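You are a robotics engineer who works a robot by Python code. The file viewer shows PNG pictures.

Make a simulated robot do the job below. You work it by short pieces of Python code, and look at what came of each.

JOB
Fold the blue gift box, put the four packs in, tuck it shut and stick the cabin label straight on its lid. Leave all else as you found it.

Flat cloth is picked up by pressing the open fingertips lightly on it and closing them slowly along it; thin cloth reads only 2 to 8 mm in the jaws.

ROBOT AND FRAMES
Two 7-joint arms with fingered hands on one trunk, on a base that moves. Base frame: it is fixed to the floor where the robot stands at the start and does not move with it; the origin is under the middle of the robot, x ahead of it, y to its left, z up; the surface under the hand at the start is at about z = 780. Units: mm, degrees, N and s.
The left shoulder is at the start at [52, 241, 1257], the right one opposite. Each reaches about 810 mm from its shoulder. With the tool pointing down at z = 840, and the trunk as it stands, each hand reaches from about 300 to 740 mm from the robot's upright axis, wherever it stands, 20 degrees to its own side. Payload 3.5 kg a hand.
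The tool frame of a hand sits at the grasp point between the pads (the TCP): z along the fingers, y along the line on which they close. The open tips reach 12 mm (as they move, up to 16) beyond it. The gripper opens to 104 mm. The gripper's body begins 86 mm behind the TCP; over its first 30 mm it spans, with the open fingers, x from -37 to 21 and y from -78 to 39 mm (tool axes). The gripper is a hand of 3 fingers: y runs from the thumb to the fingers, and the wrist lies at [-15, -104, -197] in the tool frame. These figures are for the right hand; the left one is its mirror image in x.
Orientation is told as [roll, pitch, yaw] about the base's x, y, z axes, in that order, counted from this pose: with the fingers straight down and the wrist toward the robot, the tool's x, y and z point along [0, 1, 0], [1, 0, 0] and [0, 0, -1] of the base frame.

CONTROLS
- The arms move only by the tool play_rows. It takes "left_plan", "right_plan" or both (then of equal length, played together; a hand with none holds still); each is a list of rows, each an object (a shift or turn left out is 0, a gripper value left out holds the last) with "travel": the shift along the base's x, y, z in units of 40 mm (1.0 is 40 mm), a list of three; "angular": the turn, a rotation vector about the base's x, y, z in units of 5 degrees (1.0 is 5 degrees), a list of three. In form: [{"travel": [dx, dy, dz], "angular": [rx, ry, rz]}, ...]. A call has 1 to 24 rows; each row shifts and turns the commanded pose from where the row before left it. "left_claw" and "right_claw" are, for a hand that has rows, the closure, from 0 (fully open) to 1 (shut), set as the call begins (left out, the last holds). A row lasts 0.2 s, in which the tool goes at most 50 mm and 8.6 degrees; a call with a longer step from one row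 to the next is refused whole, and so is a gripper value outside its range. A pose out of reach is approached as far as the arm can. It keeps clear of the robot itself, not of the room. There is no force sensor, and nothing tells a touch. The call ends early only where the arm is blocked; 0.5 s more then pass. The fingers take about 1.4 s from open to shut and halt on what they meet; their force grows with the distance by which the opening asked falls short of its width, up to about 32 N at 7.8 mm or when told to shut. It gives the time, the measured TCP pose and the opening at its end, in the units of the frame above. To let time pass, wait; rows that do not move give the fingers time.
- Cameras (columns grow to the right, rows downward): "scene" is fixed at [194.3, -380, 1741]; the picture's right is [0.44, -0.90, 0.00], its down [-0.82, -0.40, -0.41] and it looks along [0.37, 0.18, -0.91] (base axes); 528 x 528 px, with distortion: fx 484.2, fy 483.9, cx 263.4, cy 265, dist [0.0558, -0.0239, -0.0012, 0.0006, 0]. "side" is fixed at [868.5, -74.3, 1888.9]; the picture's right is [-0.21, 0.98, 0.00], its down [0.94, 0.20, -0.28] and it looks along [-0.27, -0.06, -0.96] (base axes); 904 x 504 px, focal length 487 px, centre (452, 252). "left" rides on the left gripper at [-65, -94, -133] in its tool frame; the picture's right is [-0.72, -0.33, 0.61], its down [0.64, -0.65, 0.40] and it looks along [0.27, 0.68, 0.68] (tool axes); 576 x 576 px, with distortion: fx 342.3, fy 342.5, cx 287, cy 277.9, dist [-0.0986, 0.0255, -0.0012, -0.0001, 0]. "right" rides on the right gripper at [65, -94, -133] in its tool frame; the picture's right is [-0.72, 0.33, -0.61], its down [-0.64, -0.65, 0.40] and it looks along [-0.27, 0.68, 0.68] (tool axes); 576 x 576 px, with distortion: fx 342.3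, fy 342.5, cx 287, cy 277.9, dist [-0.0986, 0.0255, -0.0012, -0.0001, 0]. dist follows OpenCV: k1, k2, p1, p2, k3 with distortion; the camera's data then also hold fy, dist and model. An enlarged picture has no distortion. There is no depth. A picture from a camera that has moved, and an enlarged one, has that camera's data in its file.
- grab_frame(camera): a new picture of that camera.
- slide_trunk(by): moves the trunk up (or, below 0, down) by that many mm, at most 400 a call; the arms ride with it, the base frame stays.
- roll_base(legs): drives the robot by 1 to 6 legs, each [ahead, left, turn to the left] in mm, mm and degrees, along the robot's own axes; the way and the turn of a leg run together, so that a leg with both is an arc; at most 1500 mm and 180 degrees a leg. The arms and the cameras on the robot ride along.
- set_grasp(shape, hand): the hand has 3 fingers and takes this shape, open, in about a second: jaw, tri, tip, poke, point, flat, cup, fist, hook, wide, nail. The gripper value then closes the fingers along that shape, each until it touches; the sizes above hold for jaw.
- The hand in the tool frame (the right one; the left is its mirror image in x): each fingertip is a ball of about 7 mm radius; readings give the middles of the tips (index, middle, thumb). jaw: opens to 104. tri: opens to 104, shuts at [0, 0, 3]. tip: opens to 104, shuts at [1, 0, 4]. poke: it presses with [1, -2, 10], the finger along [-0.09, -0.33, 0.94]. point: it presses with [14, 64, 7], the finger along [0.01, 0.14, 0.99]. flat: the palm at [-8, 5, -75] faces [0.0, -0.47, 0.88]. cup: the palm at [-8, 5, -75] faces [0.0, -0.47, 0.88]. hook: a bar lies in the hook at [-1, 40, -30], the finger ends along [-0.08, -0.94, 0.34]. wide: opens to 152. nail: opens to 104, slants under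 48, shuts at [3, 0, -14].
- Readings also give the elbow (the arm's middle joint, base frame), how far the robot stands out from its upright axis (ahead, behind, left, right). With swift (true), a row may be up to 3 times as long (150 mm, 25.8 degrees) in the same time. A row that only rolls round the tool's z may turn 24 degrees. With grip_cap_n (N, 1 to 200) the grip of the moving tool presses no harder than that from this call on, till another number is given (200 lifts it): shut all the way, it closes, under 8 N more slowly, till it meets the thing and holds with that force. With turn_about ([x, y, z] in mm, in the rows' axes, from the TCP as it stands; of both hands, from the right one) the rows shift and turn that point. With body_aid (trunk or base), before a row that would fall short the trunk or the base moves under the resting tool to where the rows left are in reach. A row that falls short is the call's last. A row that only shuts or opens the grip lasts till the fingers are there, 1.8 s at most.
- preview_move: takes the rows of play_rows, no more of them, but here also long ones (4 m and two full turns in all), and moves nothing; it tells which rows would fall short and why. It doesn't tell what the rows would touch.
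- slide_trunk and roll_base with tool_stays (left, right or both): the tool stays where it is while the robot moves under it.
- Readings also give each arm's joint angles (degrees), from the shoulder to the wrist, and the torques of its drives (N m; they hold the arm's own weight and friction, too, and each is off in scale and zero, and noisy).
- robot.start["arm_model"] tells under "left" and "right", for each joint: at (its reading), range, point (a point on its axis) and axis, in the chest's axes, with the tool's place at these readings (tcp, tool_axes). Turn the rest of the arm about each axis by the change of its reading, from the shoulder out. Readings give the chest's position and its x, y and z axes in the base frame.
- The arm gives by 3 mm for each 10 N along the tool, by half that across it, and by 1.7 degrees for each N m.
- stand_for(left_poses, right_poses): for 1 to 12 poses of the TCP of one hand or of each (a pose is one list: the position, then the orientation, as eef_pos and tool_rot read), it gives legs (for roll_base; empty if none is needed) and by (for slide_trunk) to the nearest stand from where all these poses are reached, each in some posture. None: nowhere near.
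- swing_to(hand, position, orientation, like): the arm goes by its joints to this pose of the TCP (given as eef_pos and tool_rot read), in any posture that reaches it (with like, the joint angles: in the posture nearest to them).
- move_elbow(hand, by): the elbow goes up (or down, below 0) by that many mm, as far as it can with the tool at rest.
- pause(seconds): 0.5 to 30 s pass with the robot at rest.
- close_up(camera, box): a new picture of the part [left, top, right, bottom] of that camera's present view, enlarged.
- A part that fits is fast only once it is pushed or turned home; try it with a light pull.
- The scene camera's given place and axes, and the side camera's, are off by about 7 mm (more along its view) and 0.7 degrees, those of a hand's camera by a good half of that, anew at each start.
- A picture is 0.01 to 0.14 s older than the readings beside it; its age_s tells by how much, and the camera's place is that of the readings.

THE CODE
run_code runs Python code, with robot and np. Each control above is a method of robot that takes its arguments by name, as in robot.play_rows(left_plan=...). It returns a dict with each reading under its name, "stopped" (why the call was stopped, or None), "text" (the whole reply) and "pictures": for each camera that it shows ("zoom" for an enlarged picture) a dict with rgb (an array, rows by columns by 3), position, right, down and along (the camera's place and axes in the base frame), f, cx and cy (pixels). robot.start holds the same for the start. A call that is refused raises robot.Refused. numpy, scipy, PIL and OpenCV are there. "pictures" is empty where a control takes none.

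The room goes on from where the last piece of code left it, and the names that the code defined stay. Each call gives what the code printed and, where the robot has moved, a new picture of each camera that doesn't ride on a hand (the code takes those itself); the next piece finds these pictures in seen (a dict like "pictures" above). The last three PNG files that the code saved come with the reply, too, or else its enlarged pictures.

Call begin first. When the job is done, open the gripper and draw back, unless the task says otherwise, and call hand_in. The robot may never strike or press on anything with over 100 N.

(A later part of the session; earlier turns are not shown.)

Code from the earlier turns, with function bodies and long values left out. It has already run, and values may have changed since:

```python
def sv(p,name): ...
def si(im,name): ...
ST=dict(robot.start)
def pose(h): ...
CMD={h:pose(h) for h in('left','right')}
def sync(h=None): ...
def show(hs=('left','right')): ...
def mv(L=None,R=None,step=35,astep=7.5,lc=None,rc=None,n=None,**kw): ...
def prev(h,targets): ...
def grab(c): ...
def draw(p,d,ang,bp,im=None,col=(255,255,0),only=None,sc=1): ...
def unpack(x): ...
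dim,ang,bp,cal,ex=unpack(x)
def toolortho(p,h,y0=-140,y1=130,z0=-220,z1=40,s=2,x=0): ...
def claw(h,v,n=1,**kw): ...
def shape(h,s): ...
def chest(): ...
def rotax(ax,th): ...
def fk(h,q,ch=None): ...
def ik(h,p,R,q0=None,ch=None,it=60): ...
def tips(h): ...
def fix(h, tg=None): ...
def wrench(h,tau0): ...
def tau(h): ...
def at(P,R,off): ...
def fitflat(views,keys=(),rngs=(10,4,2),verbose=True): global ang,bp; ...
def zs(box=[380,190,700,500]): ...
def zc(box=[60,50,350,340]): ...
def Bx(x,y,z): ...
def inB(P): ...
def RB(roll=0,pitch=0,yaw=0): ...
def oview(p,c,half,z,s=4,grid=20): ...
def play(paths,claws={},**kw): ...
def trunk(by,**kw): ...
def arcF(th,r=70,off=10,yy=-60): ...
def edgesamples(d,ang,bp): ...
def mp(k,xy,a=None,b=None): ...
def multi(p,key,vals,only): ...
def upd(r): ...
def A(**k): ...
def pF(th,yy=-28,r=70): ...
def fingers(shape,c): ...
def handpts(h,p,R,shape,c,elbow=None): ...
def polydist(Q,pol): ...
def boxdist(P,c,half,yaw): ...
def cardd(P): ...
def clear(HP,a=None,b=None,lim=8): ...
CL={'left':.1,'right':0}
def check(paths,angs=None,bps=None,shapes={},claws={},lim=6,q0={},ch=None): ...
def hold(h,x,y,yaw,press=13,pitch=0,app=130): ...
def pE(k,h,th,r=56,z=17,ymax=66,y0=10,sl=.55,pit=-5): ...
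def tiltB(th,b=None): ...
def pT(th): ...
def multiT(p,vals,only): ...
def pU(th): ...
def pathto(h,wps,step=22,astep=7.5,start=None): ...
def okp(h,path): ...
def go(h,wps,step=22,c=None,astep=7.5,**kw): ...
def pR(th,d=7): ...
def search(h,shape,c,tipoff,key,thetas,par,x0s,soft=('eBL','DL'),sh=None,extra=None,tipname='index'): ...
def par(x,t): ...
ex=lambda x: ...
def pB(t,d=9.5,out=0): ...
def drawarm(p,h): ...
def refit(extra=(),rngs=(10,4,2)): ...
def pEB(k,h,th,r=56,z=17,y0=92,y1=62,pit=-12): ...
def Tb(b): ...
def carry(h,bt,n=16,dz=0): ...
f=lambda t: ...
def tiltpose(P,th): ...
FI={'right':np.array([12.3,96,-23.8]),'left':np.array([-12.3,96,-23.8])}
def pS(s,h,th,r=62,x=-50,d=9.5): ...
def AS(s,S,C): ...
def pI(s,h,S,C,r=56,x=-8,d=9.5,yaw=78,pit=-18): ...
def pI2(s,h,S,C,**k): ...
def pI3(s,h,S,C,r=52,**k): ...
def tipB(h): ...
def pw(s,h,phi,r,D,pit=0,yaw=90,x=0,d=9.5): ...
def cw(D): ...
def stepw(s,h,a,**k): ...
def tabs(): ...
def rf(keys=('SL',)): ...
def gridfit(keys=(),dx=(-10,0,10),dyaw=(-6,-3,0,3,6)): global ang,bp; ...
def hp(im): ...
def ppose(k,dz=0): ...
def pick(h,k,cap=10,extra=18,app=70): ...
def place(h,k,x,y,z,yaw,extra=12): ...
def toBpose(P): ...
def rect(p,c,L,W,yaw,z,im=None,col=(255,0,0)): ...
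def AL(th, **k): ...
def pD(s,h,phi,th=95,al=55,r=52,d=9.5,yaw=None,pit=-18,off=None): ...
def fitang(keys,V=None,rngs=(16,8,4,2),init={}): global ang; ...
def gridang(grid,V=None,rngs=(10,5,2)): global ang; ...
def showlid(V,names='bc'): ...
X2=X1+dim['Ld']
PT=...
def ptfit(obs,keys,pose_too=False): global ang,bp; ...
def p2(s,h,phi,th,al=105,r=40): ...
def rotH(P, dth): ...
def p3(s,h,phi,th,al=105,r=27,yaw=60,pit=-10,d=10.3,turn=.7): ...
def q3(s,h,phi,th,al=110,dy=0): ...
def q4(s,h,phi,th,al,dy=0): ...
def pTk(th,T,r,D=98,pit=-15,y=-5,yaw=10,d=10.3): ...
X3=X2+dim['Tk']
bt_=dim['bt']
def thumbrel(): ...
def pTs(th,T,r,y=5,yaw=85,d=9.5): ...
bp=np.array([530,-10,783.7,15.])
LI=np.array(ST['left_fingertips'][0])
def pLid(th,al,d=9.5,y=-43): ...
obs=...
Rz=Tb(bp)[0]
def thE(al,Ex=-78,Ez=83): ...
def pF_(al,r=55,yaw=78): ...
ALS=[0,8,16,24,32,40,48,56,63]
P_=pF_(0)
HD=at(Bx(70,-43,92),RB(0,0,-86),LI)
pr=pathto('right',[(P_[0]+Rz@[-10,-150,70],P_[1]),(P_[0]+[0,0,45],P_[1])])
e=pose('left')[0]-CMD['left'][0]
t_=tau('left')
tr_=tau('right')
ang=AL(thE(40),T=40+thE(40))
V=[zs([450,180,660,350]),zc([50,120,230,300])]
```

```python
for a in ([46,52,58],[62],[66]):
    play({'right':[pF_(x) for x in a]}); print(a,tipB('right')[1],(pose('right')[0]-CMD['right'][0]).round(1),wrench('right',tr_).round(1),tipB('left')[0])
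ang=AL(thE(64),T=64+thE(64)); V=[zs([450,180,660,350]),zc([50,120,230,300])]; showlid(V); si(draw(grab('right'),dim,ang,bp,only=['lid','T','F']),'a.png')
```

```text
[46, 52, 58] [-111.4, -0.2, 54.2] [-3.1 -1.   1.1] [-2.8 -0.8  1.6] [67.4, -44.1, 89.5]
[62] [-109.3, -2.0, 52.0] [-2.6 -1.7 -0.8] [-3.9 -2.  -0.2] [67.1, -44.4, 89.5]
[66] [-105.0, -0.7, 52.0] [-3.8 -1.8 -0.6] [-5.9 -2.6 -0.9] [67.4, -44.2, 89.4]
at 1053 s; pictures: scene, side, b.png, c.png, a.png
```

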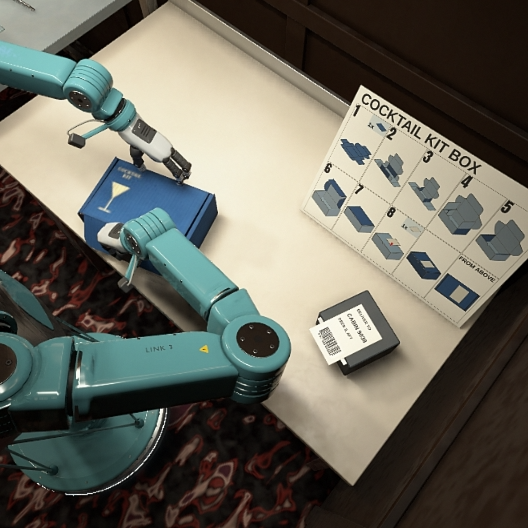

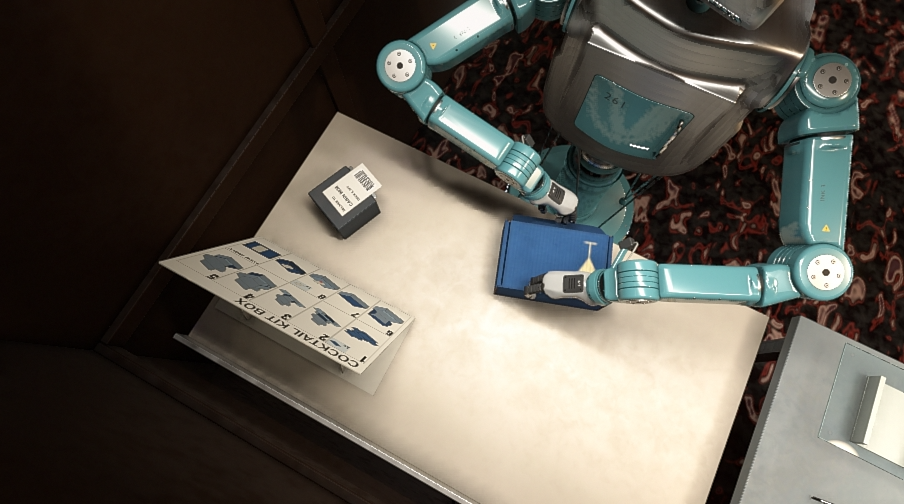

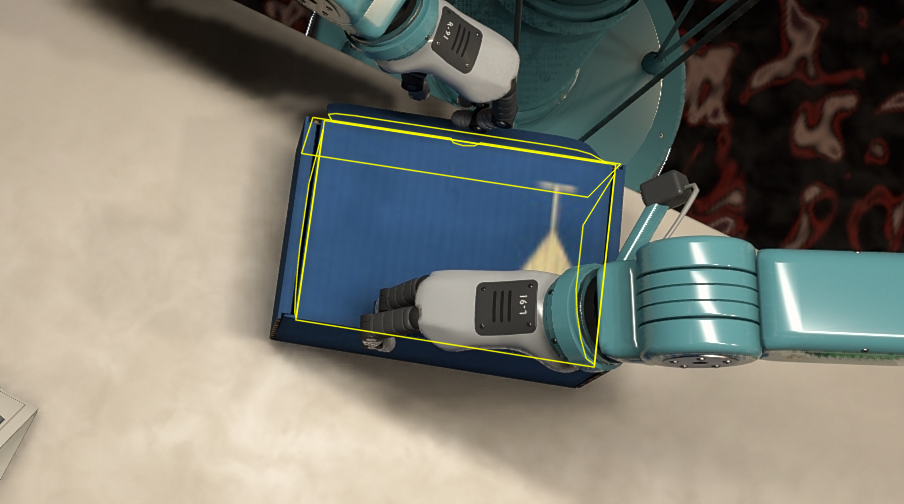

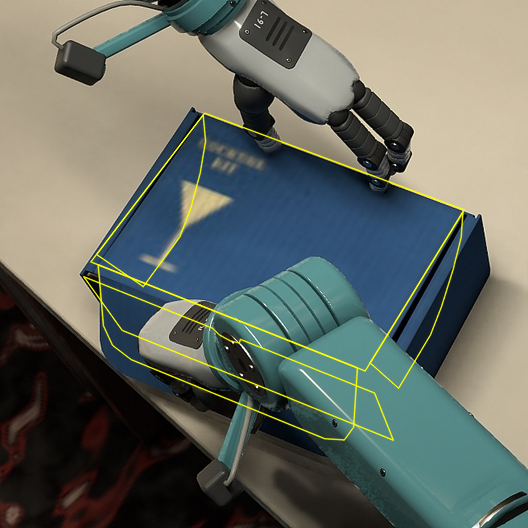

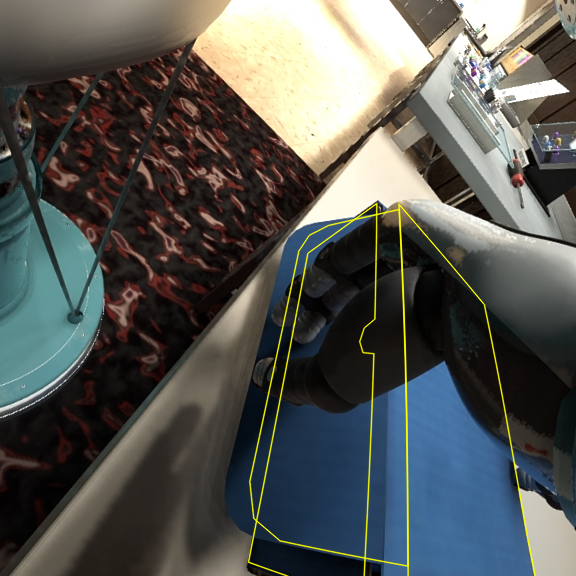

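```python
play({'right':[pF_(x) for x in (58,48,38,28)]})
go('right',[(CMD['right'][0]+Rz@[-42,0,0],None)],step=10)
go('right',[(CMD['right'][0]+Rz@[5,-190,40],None)],step=20)
mv(L=(CMD['left'][0]+[0,0,10],None),step=3); go('left',[(CMD['left'][0]+Rz@[25,0,25],None)],step=8)
ang=AL(20,T=32); V=[zs([450,180,660,350]),zc([50,120,230,300])]; showlid(V); pc=grab('right'); si(draw(pc,dim,ang,bp,only=['lid','T','F']),'a.png')
```

```text
at 1061 s; pictures: scene, side, b.png, c.png, a.png
```

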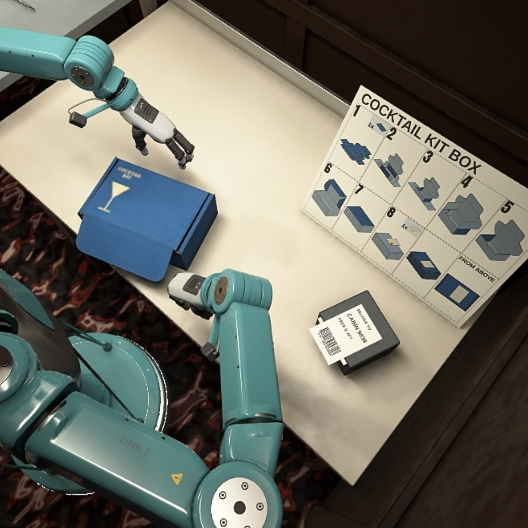

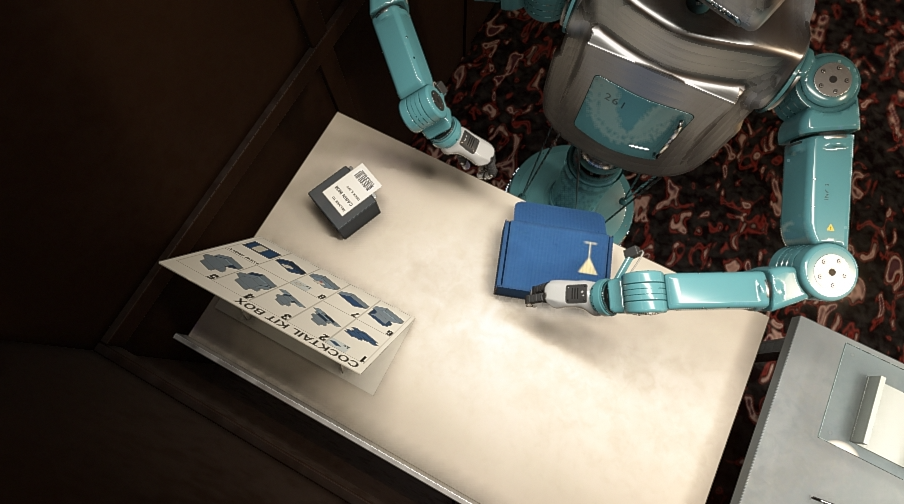

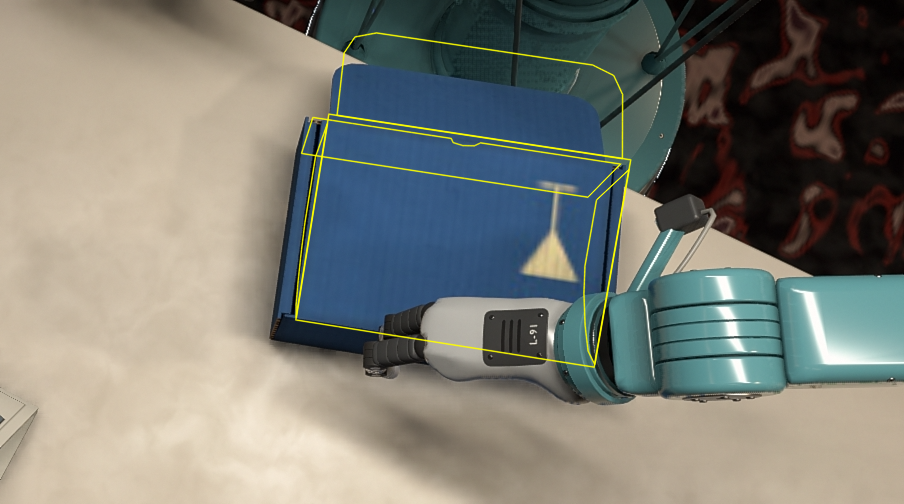

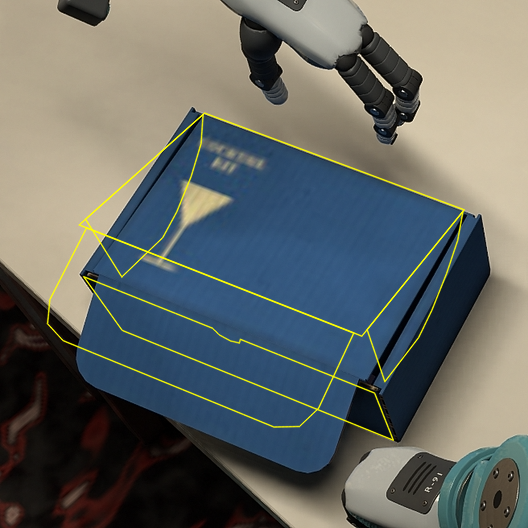

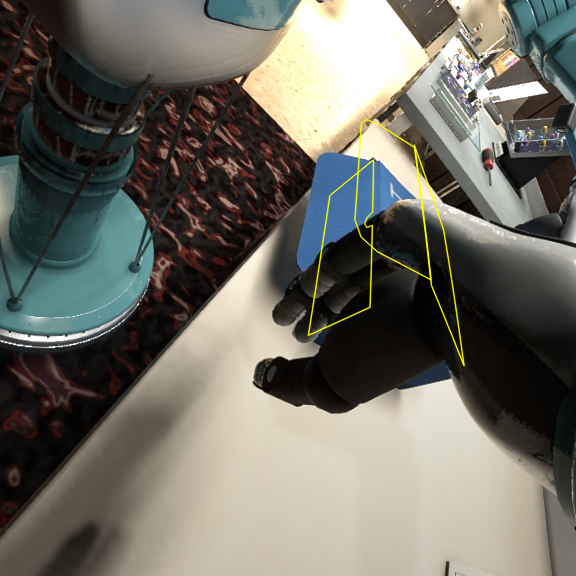

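```python
PT['T2r']=('T',(X3-6.5,-bt_+6.5,-1))
ptfit([(V[1],'T2',(80,375)),(V[1],'T2r',(322,469)),(V[0],'T2',(594,104)),(V[0],'T2r',(336,68)),(V[1],'KL',(97,271)),(V[1],'KR',(365,381)),(V[0],'KL',(610,167))],['lid','T'])
th0=180-ang['B']-ang['lid']; T0=ang['T']
shape('right','flat'); CL['right']=0
def pUp(th,T,r=48,y=-82,d=11): return at(mp('T',(X2+r,y,d),AL(th,T=T)),RB(0,-25,74),FI['right'])
P_=pUp(th0,T0,d=19)
pr=pathto('right',[(P_[0]+Rz@[-22,-70,10],P_[1]),(P_[0]+Rz@[-12,-42,2],P_[1]),P_],step=10)
check({'right':pr},lim=8); print(okp('right',pr))
THs=[th0,6,12,18,24,30,35,39]
pr2=[pUp(t,T0-3) for t in THs]
check({'right':pr2},angs=[AL(t+2,T=T0-3) for t in THs],lim=8); print(okp('right',pr+pr2))
```

```text
{'lid': 90.9, 'T': 29.0} theta 0.4 bp [514.   -1.5 783.7  18.1] res [ 0.8 -3.5 -4.1  0.4 -7.7  0.4  6.9 -0.  -0.8  0.8  2.4 -1.  -0.2  1.6]
Rmiddletip-F -7@21; Rmiddle3-F -4@21; Rmiddle2-F -4@21; Rmiddle2-eFR 3@21; Rmiddle2-SR 3@21; Rmiddle1-F 4@21; Rmiddle3-eFR 4@19; Rmiddle1-SR 4@21; Rmiddletip-eFR 4@18; Rmiddle3-SR 4@19; Rmiddletip-SR 4@18; Rindex2-T 5@21; Rmiddle1-eFR 5@21; Rindex3-T 6@21; Rmiddle2-IR 7@21; Rmiddle3-IR 7@20; Rmiddletip-IR 7@19
q end {'right': [16.0, 42.0, -22.0, 92.0, 104.0, -73.0, -88.0]}
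True
Rmiddle2-T -5@7; Rmiddle3-T -3@7; Rmiddletip-F -3@0; Rmiddletip-T 1@7; Rmiddle3-F 1@0; Rmiddle2-F 1@0; Rindex2-T 4@0; Rindex3-T 5@0
q end {'right': [28.0, 54.0, -26.0, 108.0, 114.0, -70.0, -69.0]}
True
at 1062 s; pictures: scene, side
```

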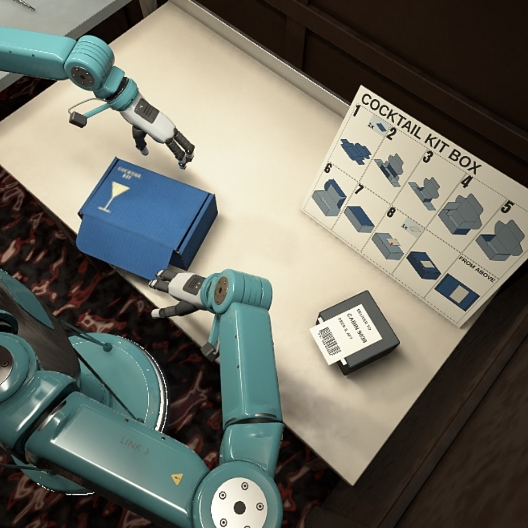

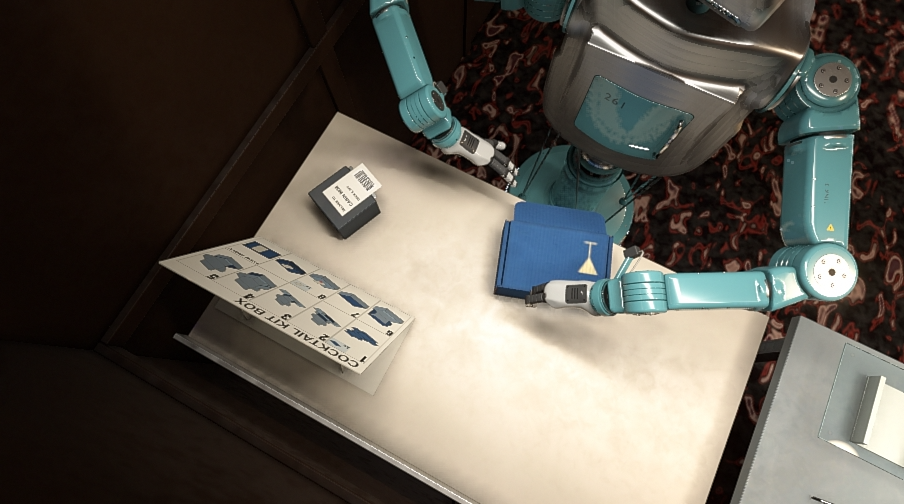

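```python
P_=pUp(th0,T0,r=66,d=19,y=-78)
pr=pathto('right',[(P_[0]+Rz@[-22,-75,10],P_[1]),(P_[0]+Rz@[-12,-45,2],P_[1]),P_],step=10)
check({'right':pr},lim=8); print(okp('right',pr))
pr2=[pUp(t,T0-3,r=r,y=-78) for t,r in [(th0,65),(4,63),(8,60),(12,58),(17,56),(22,55),(27,54),(32,54),(36,54),(39,54)]]
check({'right':pr2},angs=[AL(t+2,T=T0-3) for t in [0,4,8,12,17,22,27,32,36,39]],lim=8); print(okp('right',pr+pr2))
play({'right':pr}); sv(zc([50,120,230,300]),'a.png'); play({'right':pr2[:4]})
ang=AL(13,T=26); V=[zs([450,180,660,350]),zc([50,120,230,300])]; showlid(V)
```

```text
Rindex2-T 6@22; Rindex3-T 6@22; Rmiddletip-F 8@22
q end {'right': [12.0, 42.0, -21.0, 94.0, 104.0, -73.0, -89.0]}
True
Rmiddle2-T -5@9; Rmiddle3-T -3@9; Rmiddletip-T 1@9; Rindex3-T 4@0; Rindex2-T 4@0; Rmiddle1-T 6@7
q end {'right': [25.0, 53.0, -22.0, 110.0, 112.0, -72.0, -67.0]}
True
at 1069 s; pictures: scene, side, a.png, b.png, c.png
```

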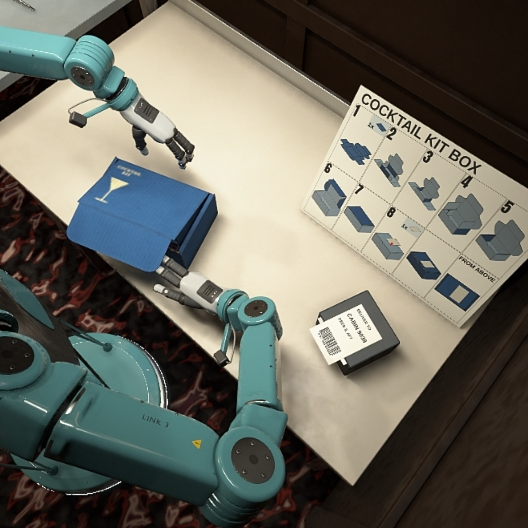

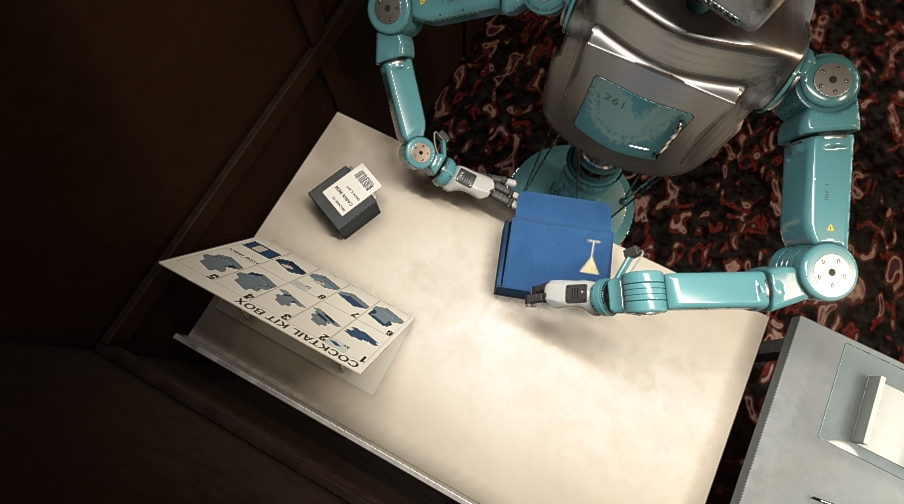

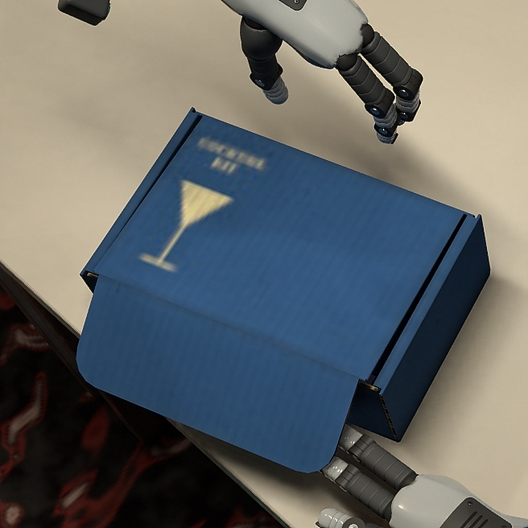

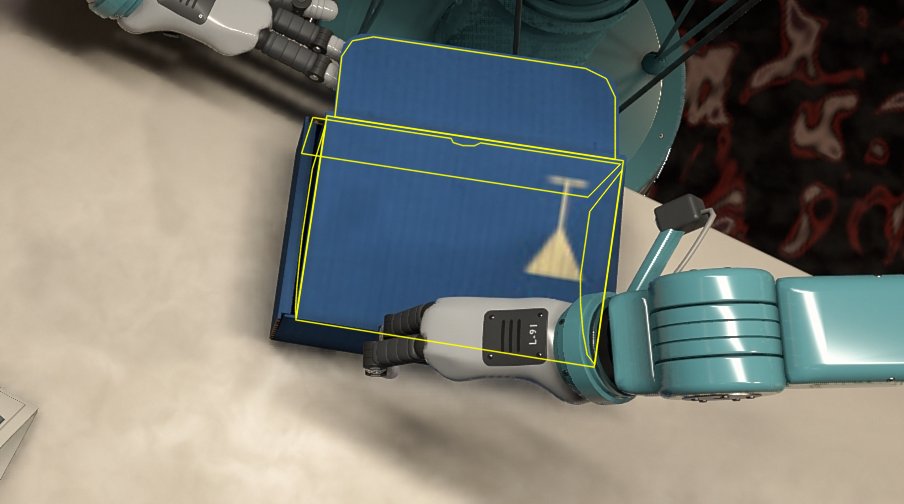

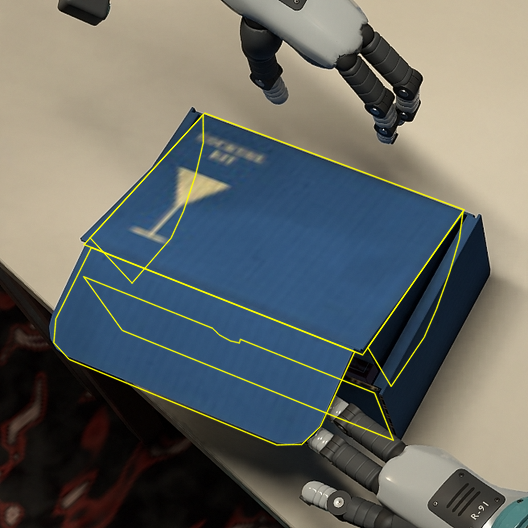

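```python
play({'right':pr2[4:]+[pUp(42,T0-3,r=54,y=-78)]})
go('right',[(CMD['right'][0]+Rz@[-4,-6,-9],None),(CMD['right'][0]+Rz@[-15,-70,-6],None)],step=8)
go('right',[(CMD['right'][0]+Rz@[40,-60,40],None)],step=20)
ang=AL(42,T=27); V=[zs([450,180,660,350]),zc([50,120,230,300])]; showlid(V)
```

```text
at 1074 s; pictures: scene, side, b.png, c.png
```

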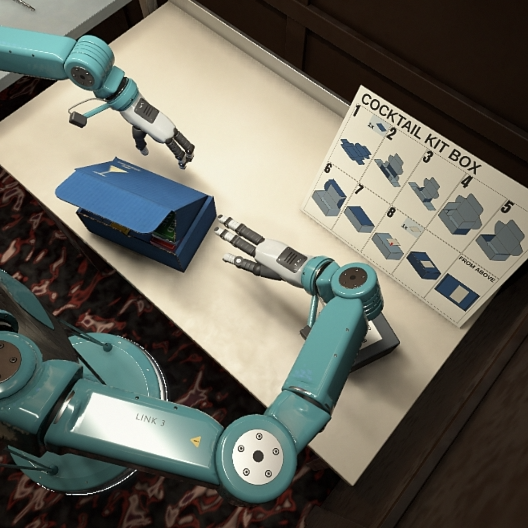

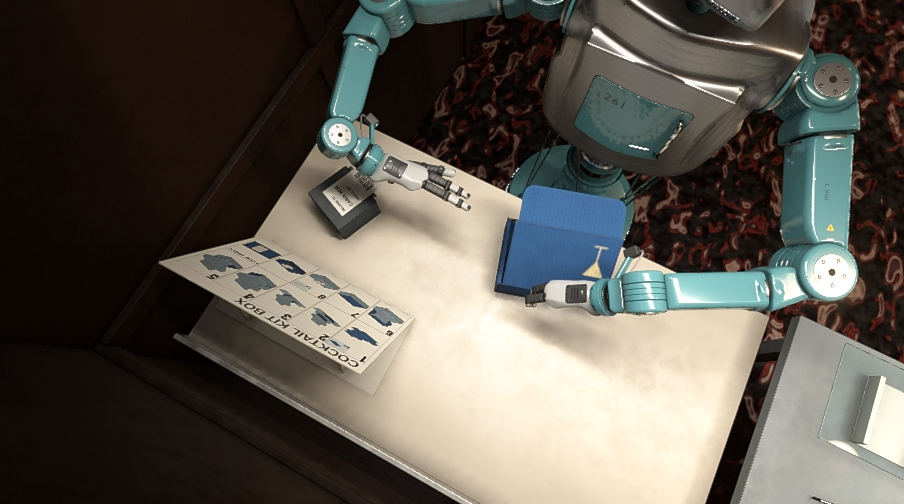

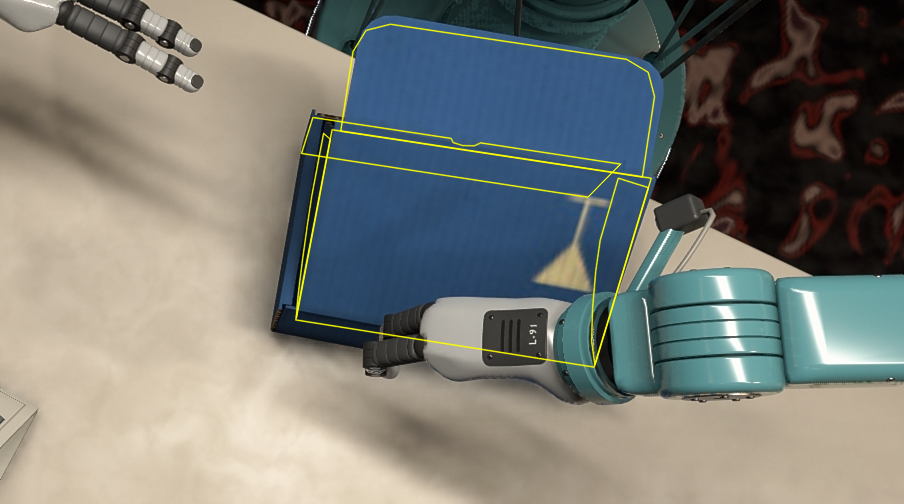

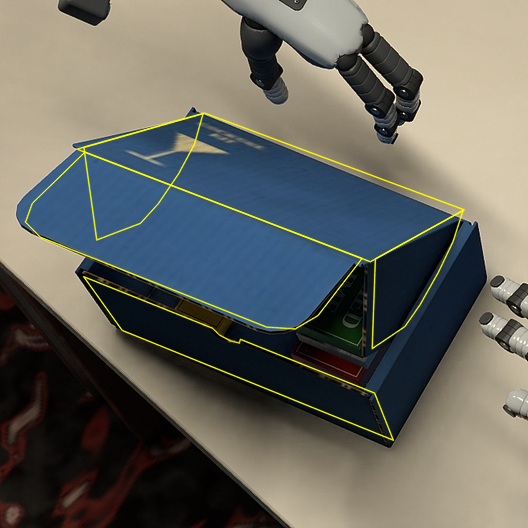

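```python
obs=[(V[0],'bBR',(272,331)),(V[0],'SRf',(313,110)),(V[0],'KL',(651,179)),(V[0],'KR',(330,127)),
 (V[1],'bFR',(391,447)),(V[1],'bBR',(487,281)),(V[1],'SRb',(478,223)),(V[1],'SLf',(75,269)),(V[1],'KL',(75,145)),(V[1],'KR',(368,262)),(V[1],'DRc',(366,356)),(V[1],'T2',(17,215)),(V[0],'T2',(659,68))]
ptfit(obs,['lid','T'],True); Rz=Tb(bp)[0]; showlid(V)
BS=(Bx(91.5,0,60),RB(0,0,-86))
seq=[(44,15,66),(43,28,66),(42,40,64),(41,55,61),(41,70,57),(41,82,53),(41,92,50),(41,100,48),(41,108,47)]
pr=[pTk(*a) for a in seq]
seq3=[(37,108,45),(33,108,42),(29,107,38),(25,105,33),(21,102,27)]
pr3=[pTk(*a,D=75) for a in seq3]
app=pathto('right',[(Bx(-30,-200,260),RB(0,-15,30)),(pr[0][0]+[0,0,25],pr[0][1])])
check({'right':app+pr+pr3,'left':[BS]},angs=[ang]*len(app)+[AL(a[0],T=max(a[1],27)) for a in seq+seq3],shapes={'left':'jaw','right':'jaw'},claws={'left':.3,'right':[.2]*(len(app)+len(pr))+[.42]},lim=6)
print(okp('right',app+pr+pr3),okp('left',[BS]))
```

```text
{'lid': 49.1, 'T': 23.5} theta 42.3 bp [511.4  -1.7 783.7  16.9] res [-3.   1.3 -0.8 -1.4  2.1 -0.1  4.4 -3.1  0.4  2.5  0.2 -0.6 -2.4 -3.4
 -0.1  3.6  0.2  0.8 -2.9  2.1  1.2 -2.9  2.2 -2.2 -4.4  3.5]
Lthumb2-B -1@0; Lthumb3-B -1@0; Lindex2-B -1@0; Lindex2-lid -1@17; Lindex3-B -0@0; Lthumbtip-B -0@0; Lthumb3-lid -0@17; Lthumb2-lid -0@17; Rthumbtip-T -0@30; Lindextip-B 0@0; Rindextip-lid 1@27; Rmiddletip-lid 3@27; Lindex3-lid 4@17
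IK bad {'right': [(19, 6, 1), (20, 2, 0)]}
q end {'right': [72.0, 31.0, -92.0, 138.0, 12.0, -86.0, 78.0], 'left': [75.0, 27.0, -82.0, 88.0, 77.0, -50.0, -12.0]}
right hand would fall short: row 10 (row 10: joint 4 at its end (1 is at the shoulder); short by 11.0 mm and 0.0 degrees; another posture of the arm reaches the last pose; with body_aid the robot looks for a place from which the rows are in reach)
False True
at 1074 s; pictures: scene, side, b.png, c.png
```

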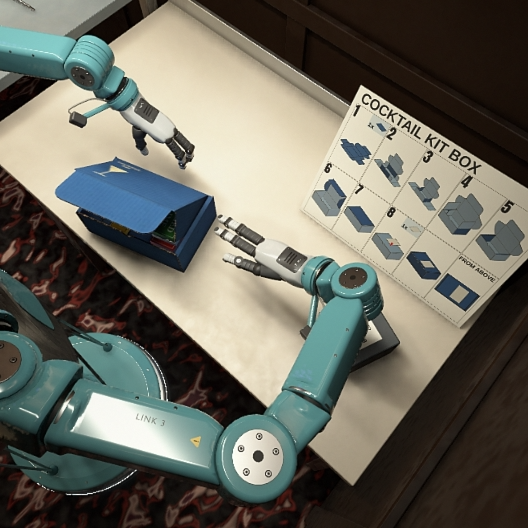

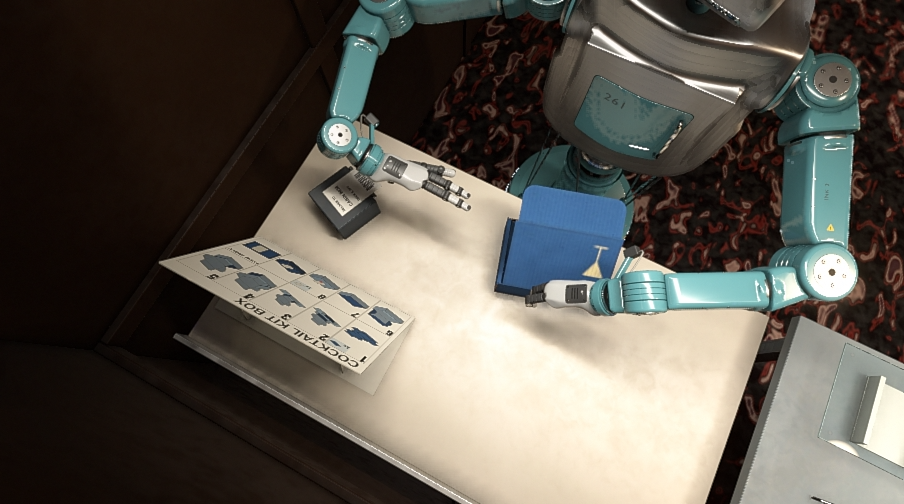

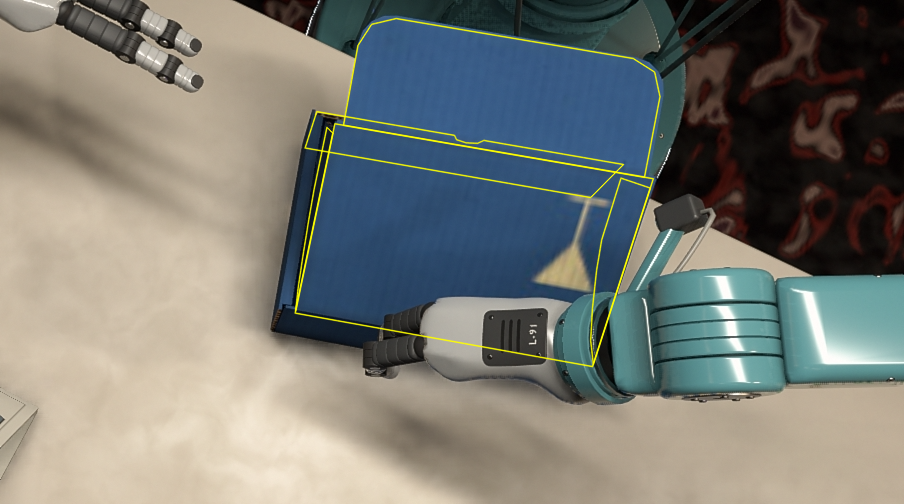

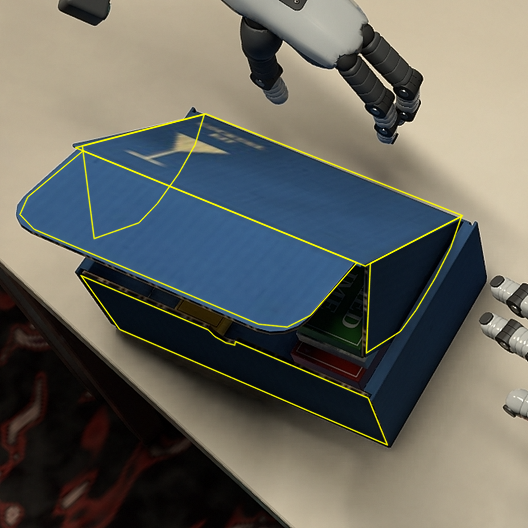

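```python
show()
print(bp,ang)
```

```text
left p [605.5  27.5 906.3] rpy [  0.1   0.  -67.9] err [ 2.3 -2.5 -0. ] open 74.9 q [82.7, 28.9, -81.2, 91.6, 80.8, -54.5, -8.0] el [ 423.  361. 1107.]
right p [ 533.5 -295.9  941.5] rpy [ -0.4 -24.9  92.4] err [-0.7 -0.8 -1.3] open 0.0 q [74.2, 68.2, -75.7, 82.3, 145.6, -75.4, -93.6] el [ 281. -507. 1126.]
[511.35715209  -1.73712069 783.7         16.89785122] {'F': np.float64(89.3667995930546), 'B': np.float64(88.63769916178197), 'lid': np.float64(49.052489081003955), 'T': np.float64(23.492868736431937), 'eFL': 99, 'eFR': 89, 'eBL': 90, 'eBR': 90, 'SL': 90, 'SR': 90, 'GL': 90, 'GR': 90, 'IL': 90, 'IR': 90, 'DL': 90, 'DR': 90}
at 1074 s; pictures: none, as the robot has not moved
```

```python
a=grab('side'); si(a['rgb'],'a.png')
V=[zs([450,180,660,350]),zc([50,120,230,300])]
showlid(V)
```

```text
at 1074 s; pictures: a.png, b.png, c.png
```

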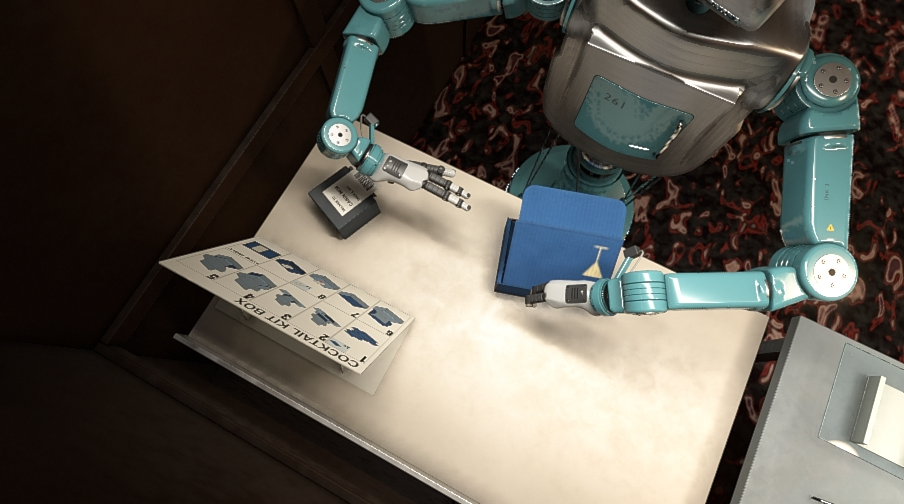

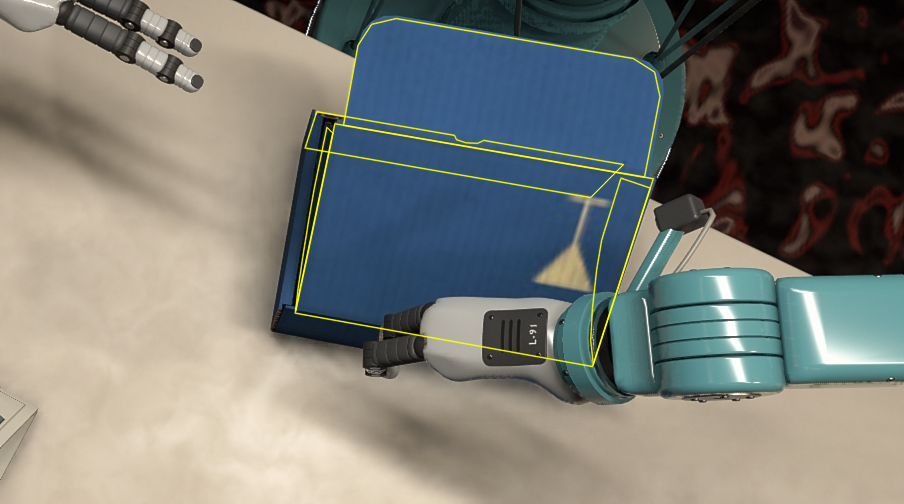

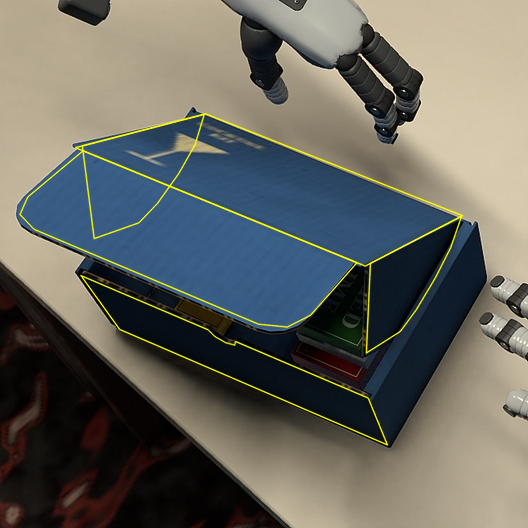

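```python
r=upd(robot.roll_base(legs=[[-45,0,0]],tool_stays='both')); sync(); print(r['stopped']); print(chest()[0].round(0)); show()
seq=[(44,15,66),(43,28,66),(42,40,64),(41,55,61),(41,70,57),(41,82,53),(41,92,50),(41,100,48),(41,108,47)]
seq3=[(37,108,45),(33,108,42),(29,107,38),(25,105,33),(21,102,27)]
W0=(Bx(-30,-200,260),RB(0,-15,30))
p0=pTk(*seq[0]); up0=(p0[0]+[0,0,35],p0[1])
print(prev('right',[W0,up0]+[pTk(*s) for s in seq]+[pTk(*s,D=75) for s in seq3]))
print(prev('left',[BS]))
```

```text
None
[ 8.90e+01 -1.00e+00  1.18e+03]
left p [605.6  27.4 906.4] rpy [  0.   0. -68.] err [0. 0. 0.] open 74.9 q [83.7, 23.4, -80.1, 77.2, 87.0, -55.1, -18.9] el [ 388.  332. 1108.]
right p [ 533.3 -296.4  941.6] rpy [ -0.4 -24.9  92.4] err [0. 0. 0.] open 0.0 q [78.5, 59.1, -77.8, 67.8, 145.3, -80.5, -95.1] el [ 279. -486. 1123.]
every row is in reach
right fingertips at the last pose, as now bent (base frame): [[595.0, 112.0, 955.0], [610.0, 92.0, 953.0], [545.0, 131.0, 967.0]]
every row is in reach
left fingertips at the last pose, as now bent (base frame): [[642.0, 44.0, 840.0], [659.0, 46.0, 840.0], [639.0, 132.0, 841.0]]
at 1076 s; pictures: scene, side
```

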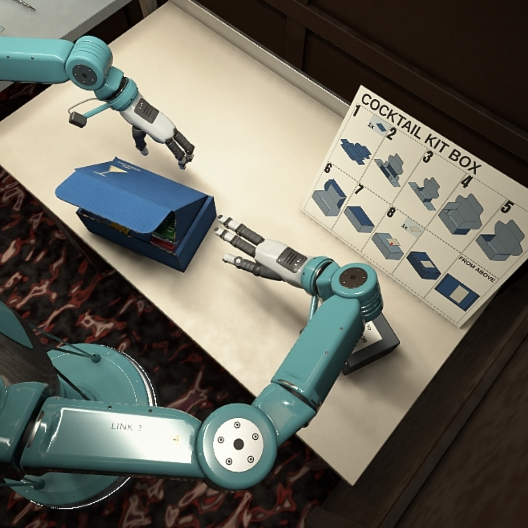

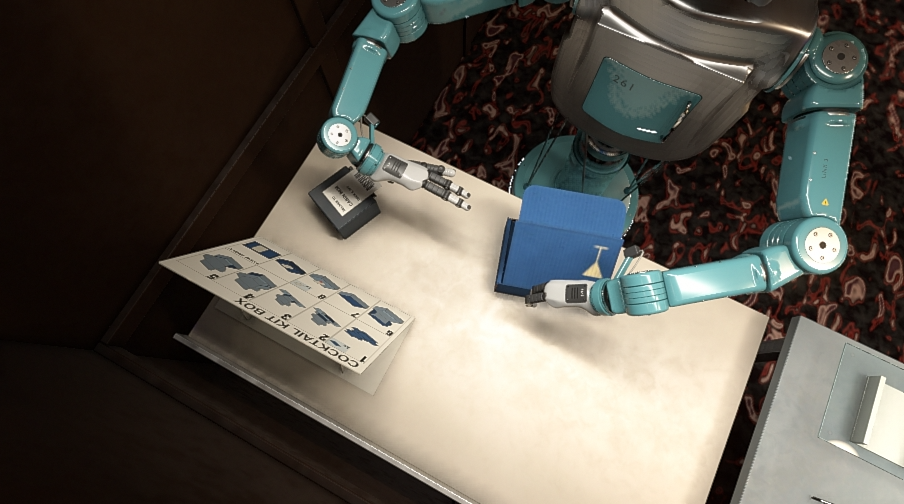

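```python
go('left',[(Bx(108,0,75),RB(0,0,-86)),(Bx(100,0,60),RB(0,0,-86)),BS],step=15)
go('right',[(CMD['right'][0]+[0,0,70],None),W0],step=30)
shape('right','jaw'); claw('right',.2,4); CL['right']=.2
show(); print(tipB('left'),tipB('right'))
path=[up0]+[pTk(*s) for s in seq]
angs=[AL(42.3,T=23.5)]+[AL(s[0],T=s[1]) for s in seq]
check({'right':path},angs,claws={'right':.2},lim=25)
path=[pTk(*s,D=75) for s in seq3]; angs=[AL(s[0],T=s[1]) for s in seq3]
check({'right':path},angs,claws={'right':.42},lim=25)
check({'right':pathto('right',[up0])},[AL(42.3,T=23.5)],claws={'right':.2},lim=25)
```

```text
left p [597.1  26.9 843.6] rpy [  0.1   0.  -68.9] err [-1.8  2.  -0.1] open 74.9 q [77.0, 22.0, -81.0, 74.0, 84.3, -50.3, -23.3] el [ 380.  326. 1075.]
right p [ 541.3 -201.4 1044.9] rpy [ -0.1 -14.9  46.9] err [0.5 0.4 1.2] open 84.0 q [101.0, 69.0, -86.7, 117.4, 91.2, -42.8, 2.6] el [ 244. -512. 1188.]
[[87.0, -40.9, 55.6], [104.4, -39.3, 55.9], [86.8, 46.4, 57.2]] [[10.0, -169.8, 268.4], [15.7, -186.1, 268.8], [-63.4, -219.1, 246.3]]
Lthumb2-B -1@0; Lthumb3-B -1@0; Lindex2-B -1@0; Lindex2-lid -1@1; Lindex3-B -0@0; Lthumbtip-B -0@0; Lthumb2-lid -0@1; Lthumb3-lid -0@1; Lindextip-B 0@0; Rthumbtip-T 1@9; Lindex3-lid 4@1; Lthumbtip-lid 8@4; Lindex1-lid 9@1; Lindex1-B 11@0; Lindextip-lid 12@4; Rthumb3-T 14@9; Rthumb2-T 14@9; Lthumb1-lid 17@1; Lcam-lid 17@1; Rindextip-lid 18@6; Lmiddle2-B 18@0; Lmiddletip-B 18@0; Lmiddle2-lid 19@1; Rmiddletip-lid 20@6; Lcam-DL 21@1; Lthumb1-B 22@0; Lmiddle1-lid 22@1; Lmiddle1-B 22@0; Lmiddletip-lid 22@1; Rthumb2-lid 23@9; Lcam-T 24@1; Lpalm-Rmiddle2 27@9
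q end {'right': [83.0, 30.0, -90.0, 127.0, 24.0, -76.0, 76.0]}
Lthumb2-B -1@0; Lthumb3-B -1@0; Lindex2-B -1@0; Lindex3-B -0@0; Lindex2-lid -0@0; Lthumbtip-B -0@0; Rthumbtip-T -0@4; Lthumb2-lid 0@0; Lthumb3-lid 0@0; Lindextip-B 0@0; Rindextip-lid 1@1; Rmiddletip-lid 3@1; Lindex3-lid 4@0; Lthumbtip-lid 8@1; Lindex1-lid 9@0; Lindex1-B 11@0; Lindextip-lid 12@0; Rthumb3-T 12@4; Rthumb2-T 12@4; Rindex3-lid 14@0; Rindex2-lid 14@0; Rthumbtip-lid 15@4; Rthumb2-lid 15@4; Rthumb3-lid 15@4; Lmiddle2-B 18@0; Lthumb1-lid 18@0; Lmiddletip-B 18@0; Lmiddle2-lid 19@0; Rmiddle2-lid 20@1; Lthumb1-B 22@0; Lmiddle1-lid 22@0; Lmiddle1-B 22@0; Rthumbtip-F 22@4; Lmiddletip-lid 22@0; Rthumb1-T 23@2
q end {'right': [73.0, 32.0, -89.0, 130.0, 16.0, -78.0, 74.0]}
Lthumb2-B -1@0; Lthumb3-B -1@0; Lindex2-B -1@0; Lindex2-lid -1@0; Lindex3-B -0@0; Lthumbtip-B -0@0; Lthumb2-lid 0@0; Lthumb3-lid 0@0; Lindextip-B 0@0; Lindex3-lid 4@0; Lthumbtip-lid 8@0; Lindex1-lid 9@0; Lindex1-B 11@0; Lindextip-lid 12@0; Lthumb1-lid 17@0; Lmiddle2-B 18@0; Lmiddletip-B 18@0; Lmiddle2-lid 19@0; Lcam-lid 21@0; Lthumb1-B 22@0; Lmiddle1-lid 22@0; Lmiddle1-B 22@0; Lmiddletip-lid 22@0; Lcam-DL 25@0
q end {'right': [105.0, 30.0, -85.0, 133.0, 49.0, -80.0, 80.0]}
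at 1084 s; pictures: scene, side
```

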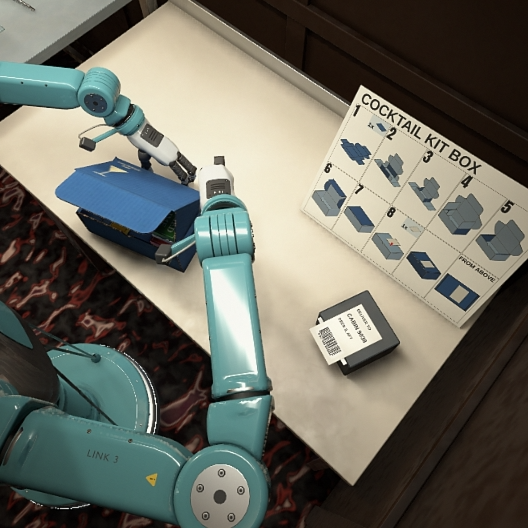

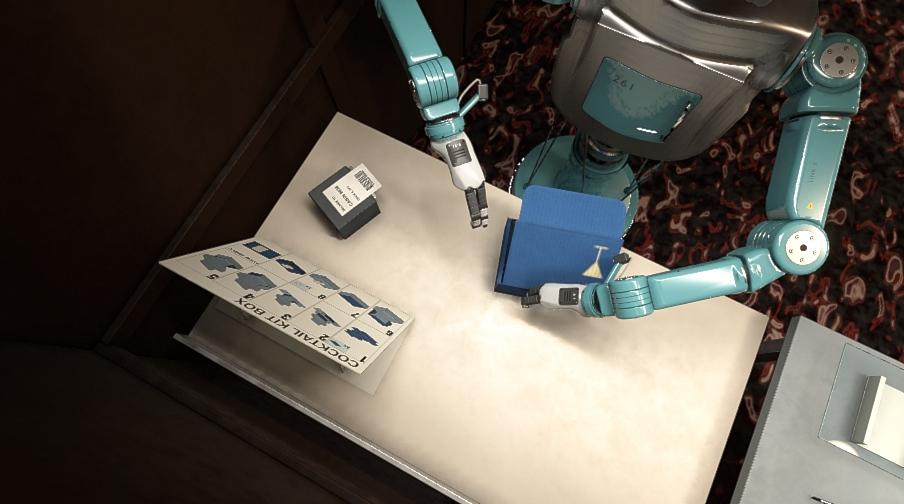

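```python
go('right',[(up0[0]+[0,0,10],up0[1]),up0],step=25)
go('right',[pTk(*s) for s in seq[:4]],step=10)
show(['right']); print(tipB('right'))
ang=AL(41,T=55)
V=[zs([450,180,660,350]),zc([50,120,230,300])]
showlid(V); si(grab('right')['rgb'],'a.png')
```

```text
right p [462.5 -13.9 974.4] rpy [ -0.1 -15.   26.6] err [ 0.3 -0.4 -1.1] open 84.2 q [94.4, 31.0, -97.0, 135.5, 29.4, -78.5, 85.8] el [ 382. -371. 1162.]
[[-3.6, 17.0, 199.5], [-1.8, 0.0, 199.4], [-97.4, -5.4, 175.0]]
at 1089 s; pictures: scene, side, b.png, c.png, a.png
```

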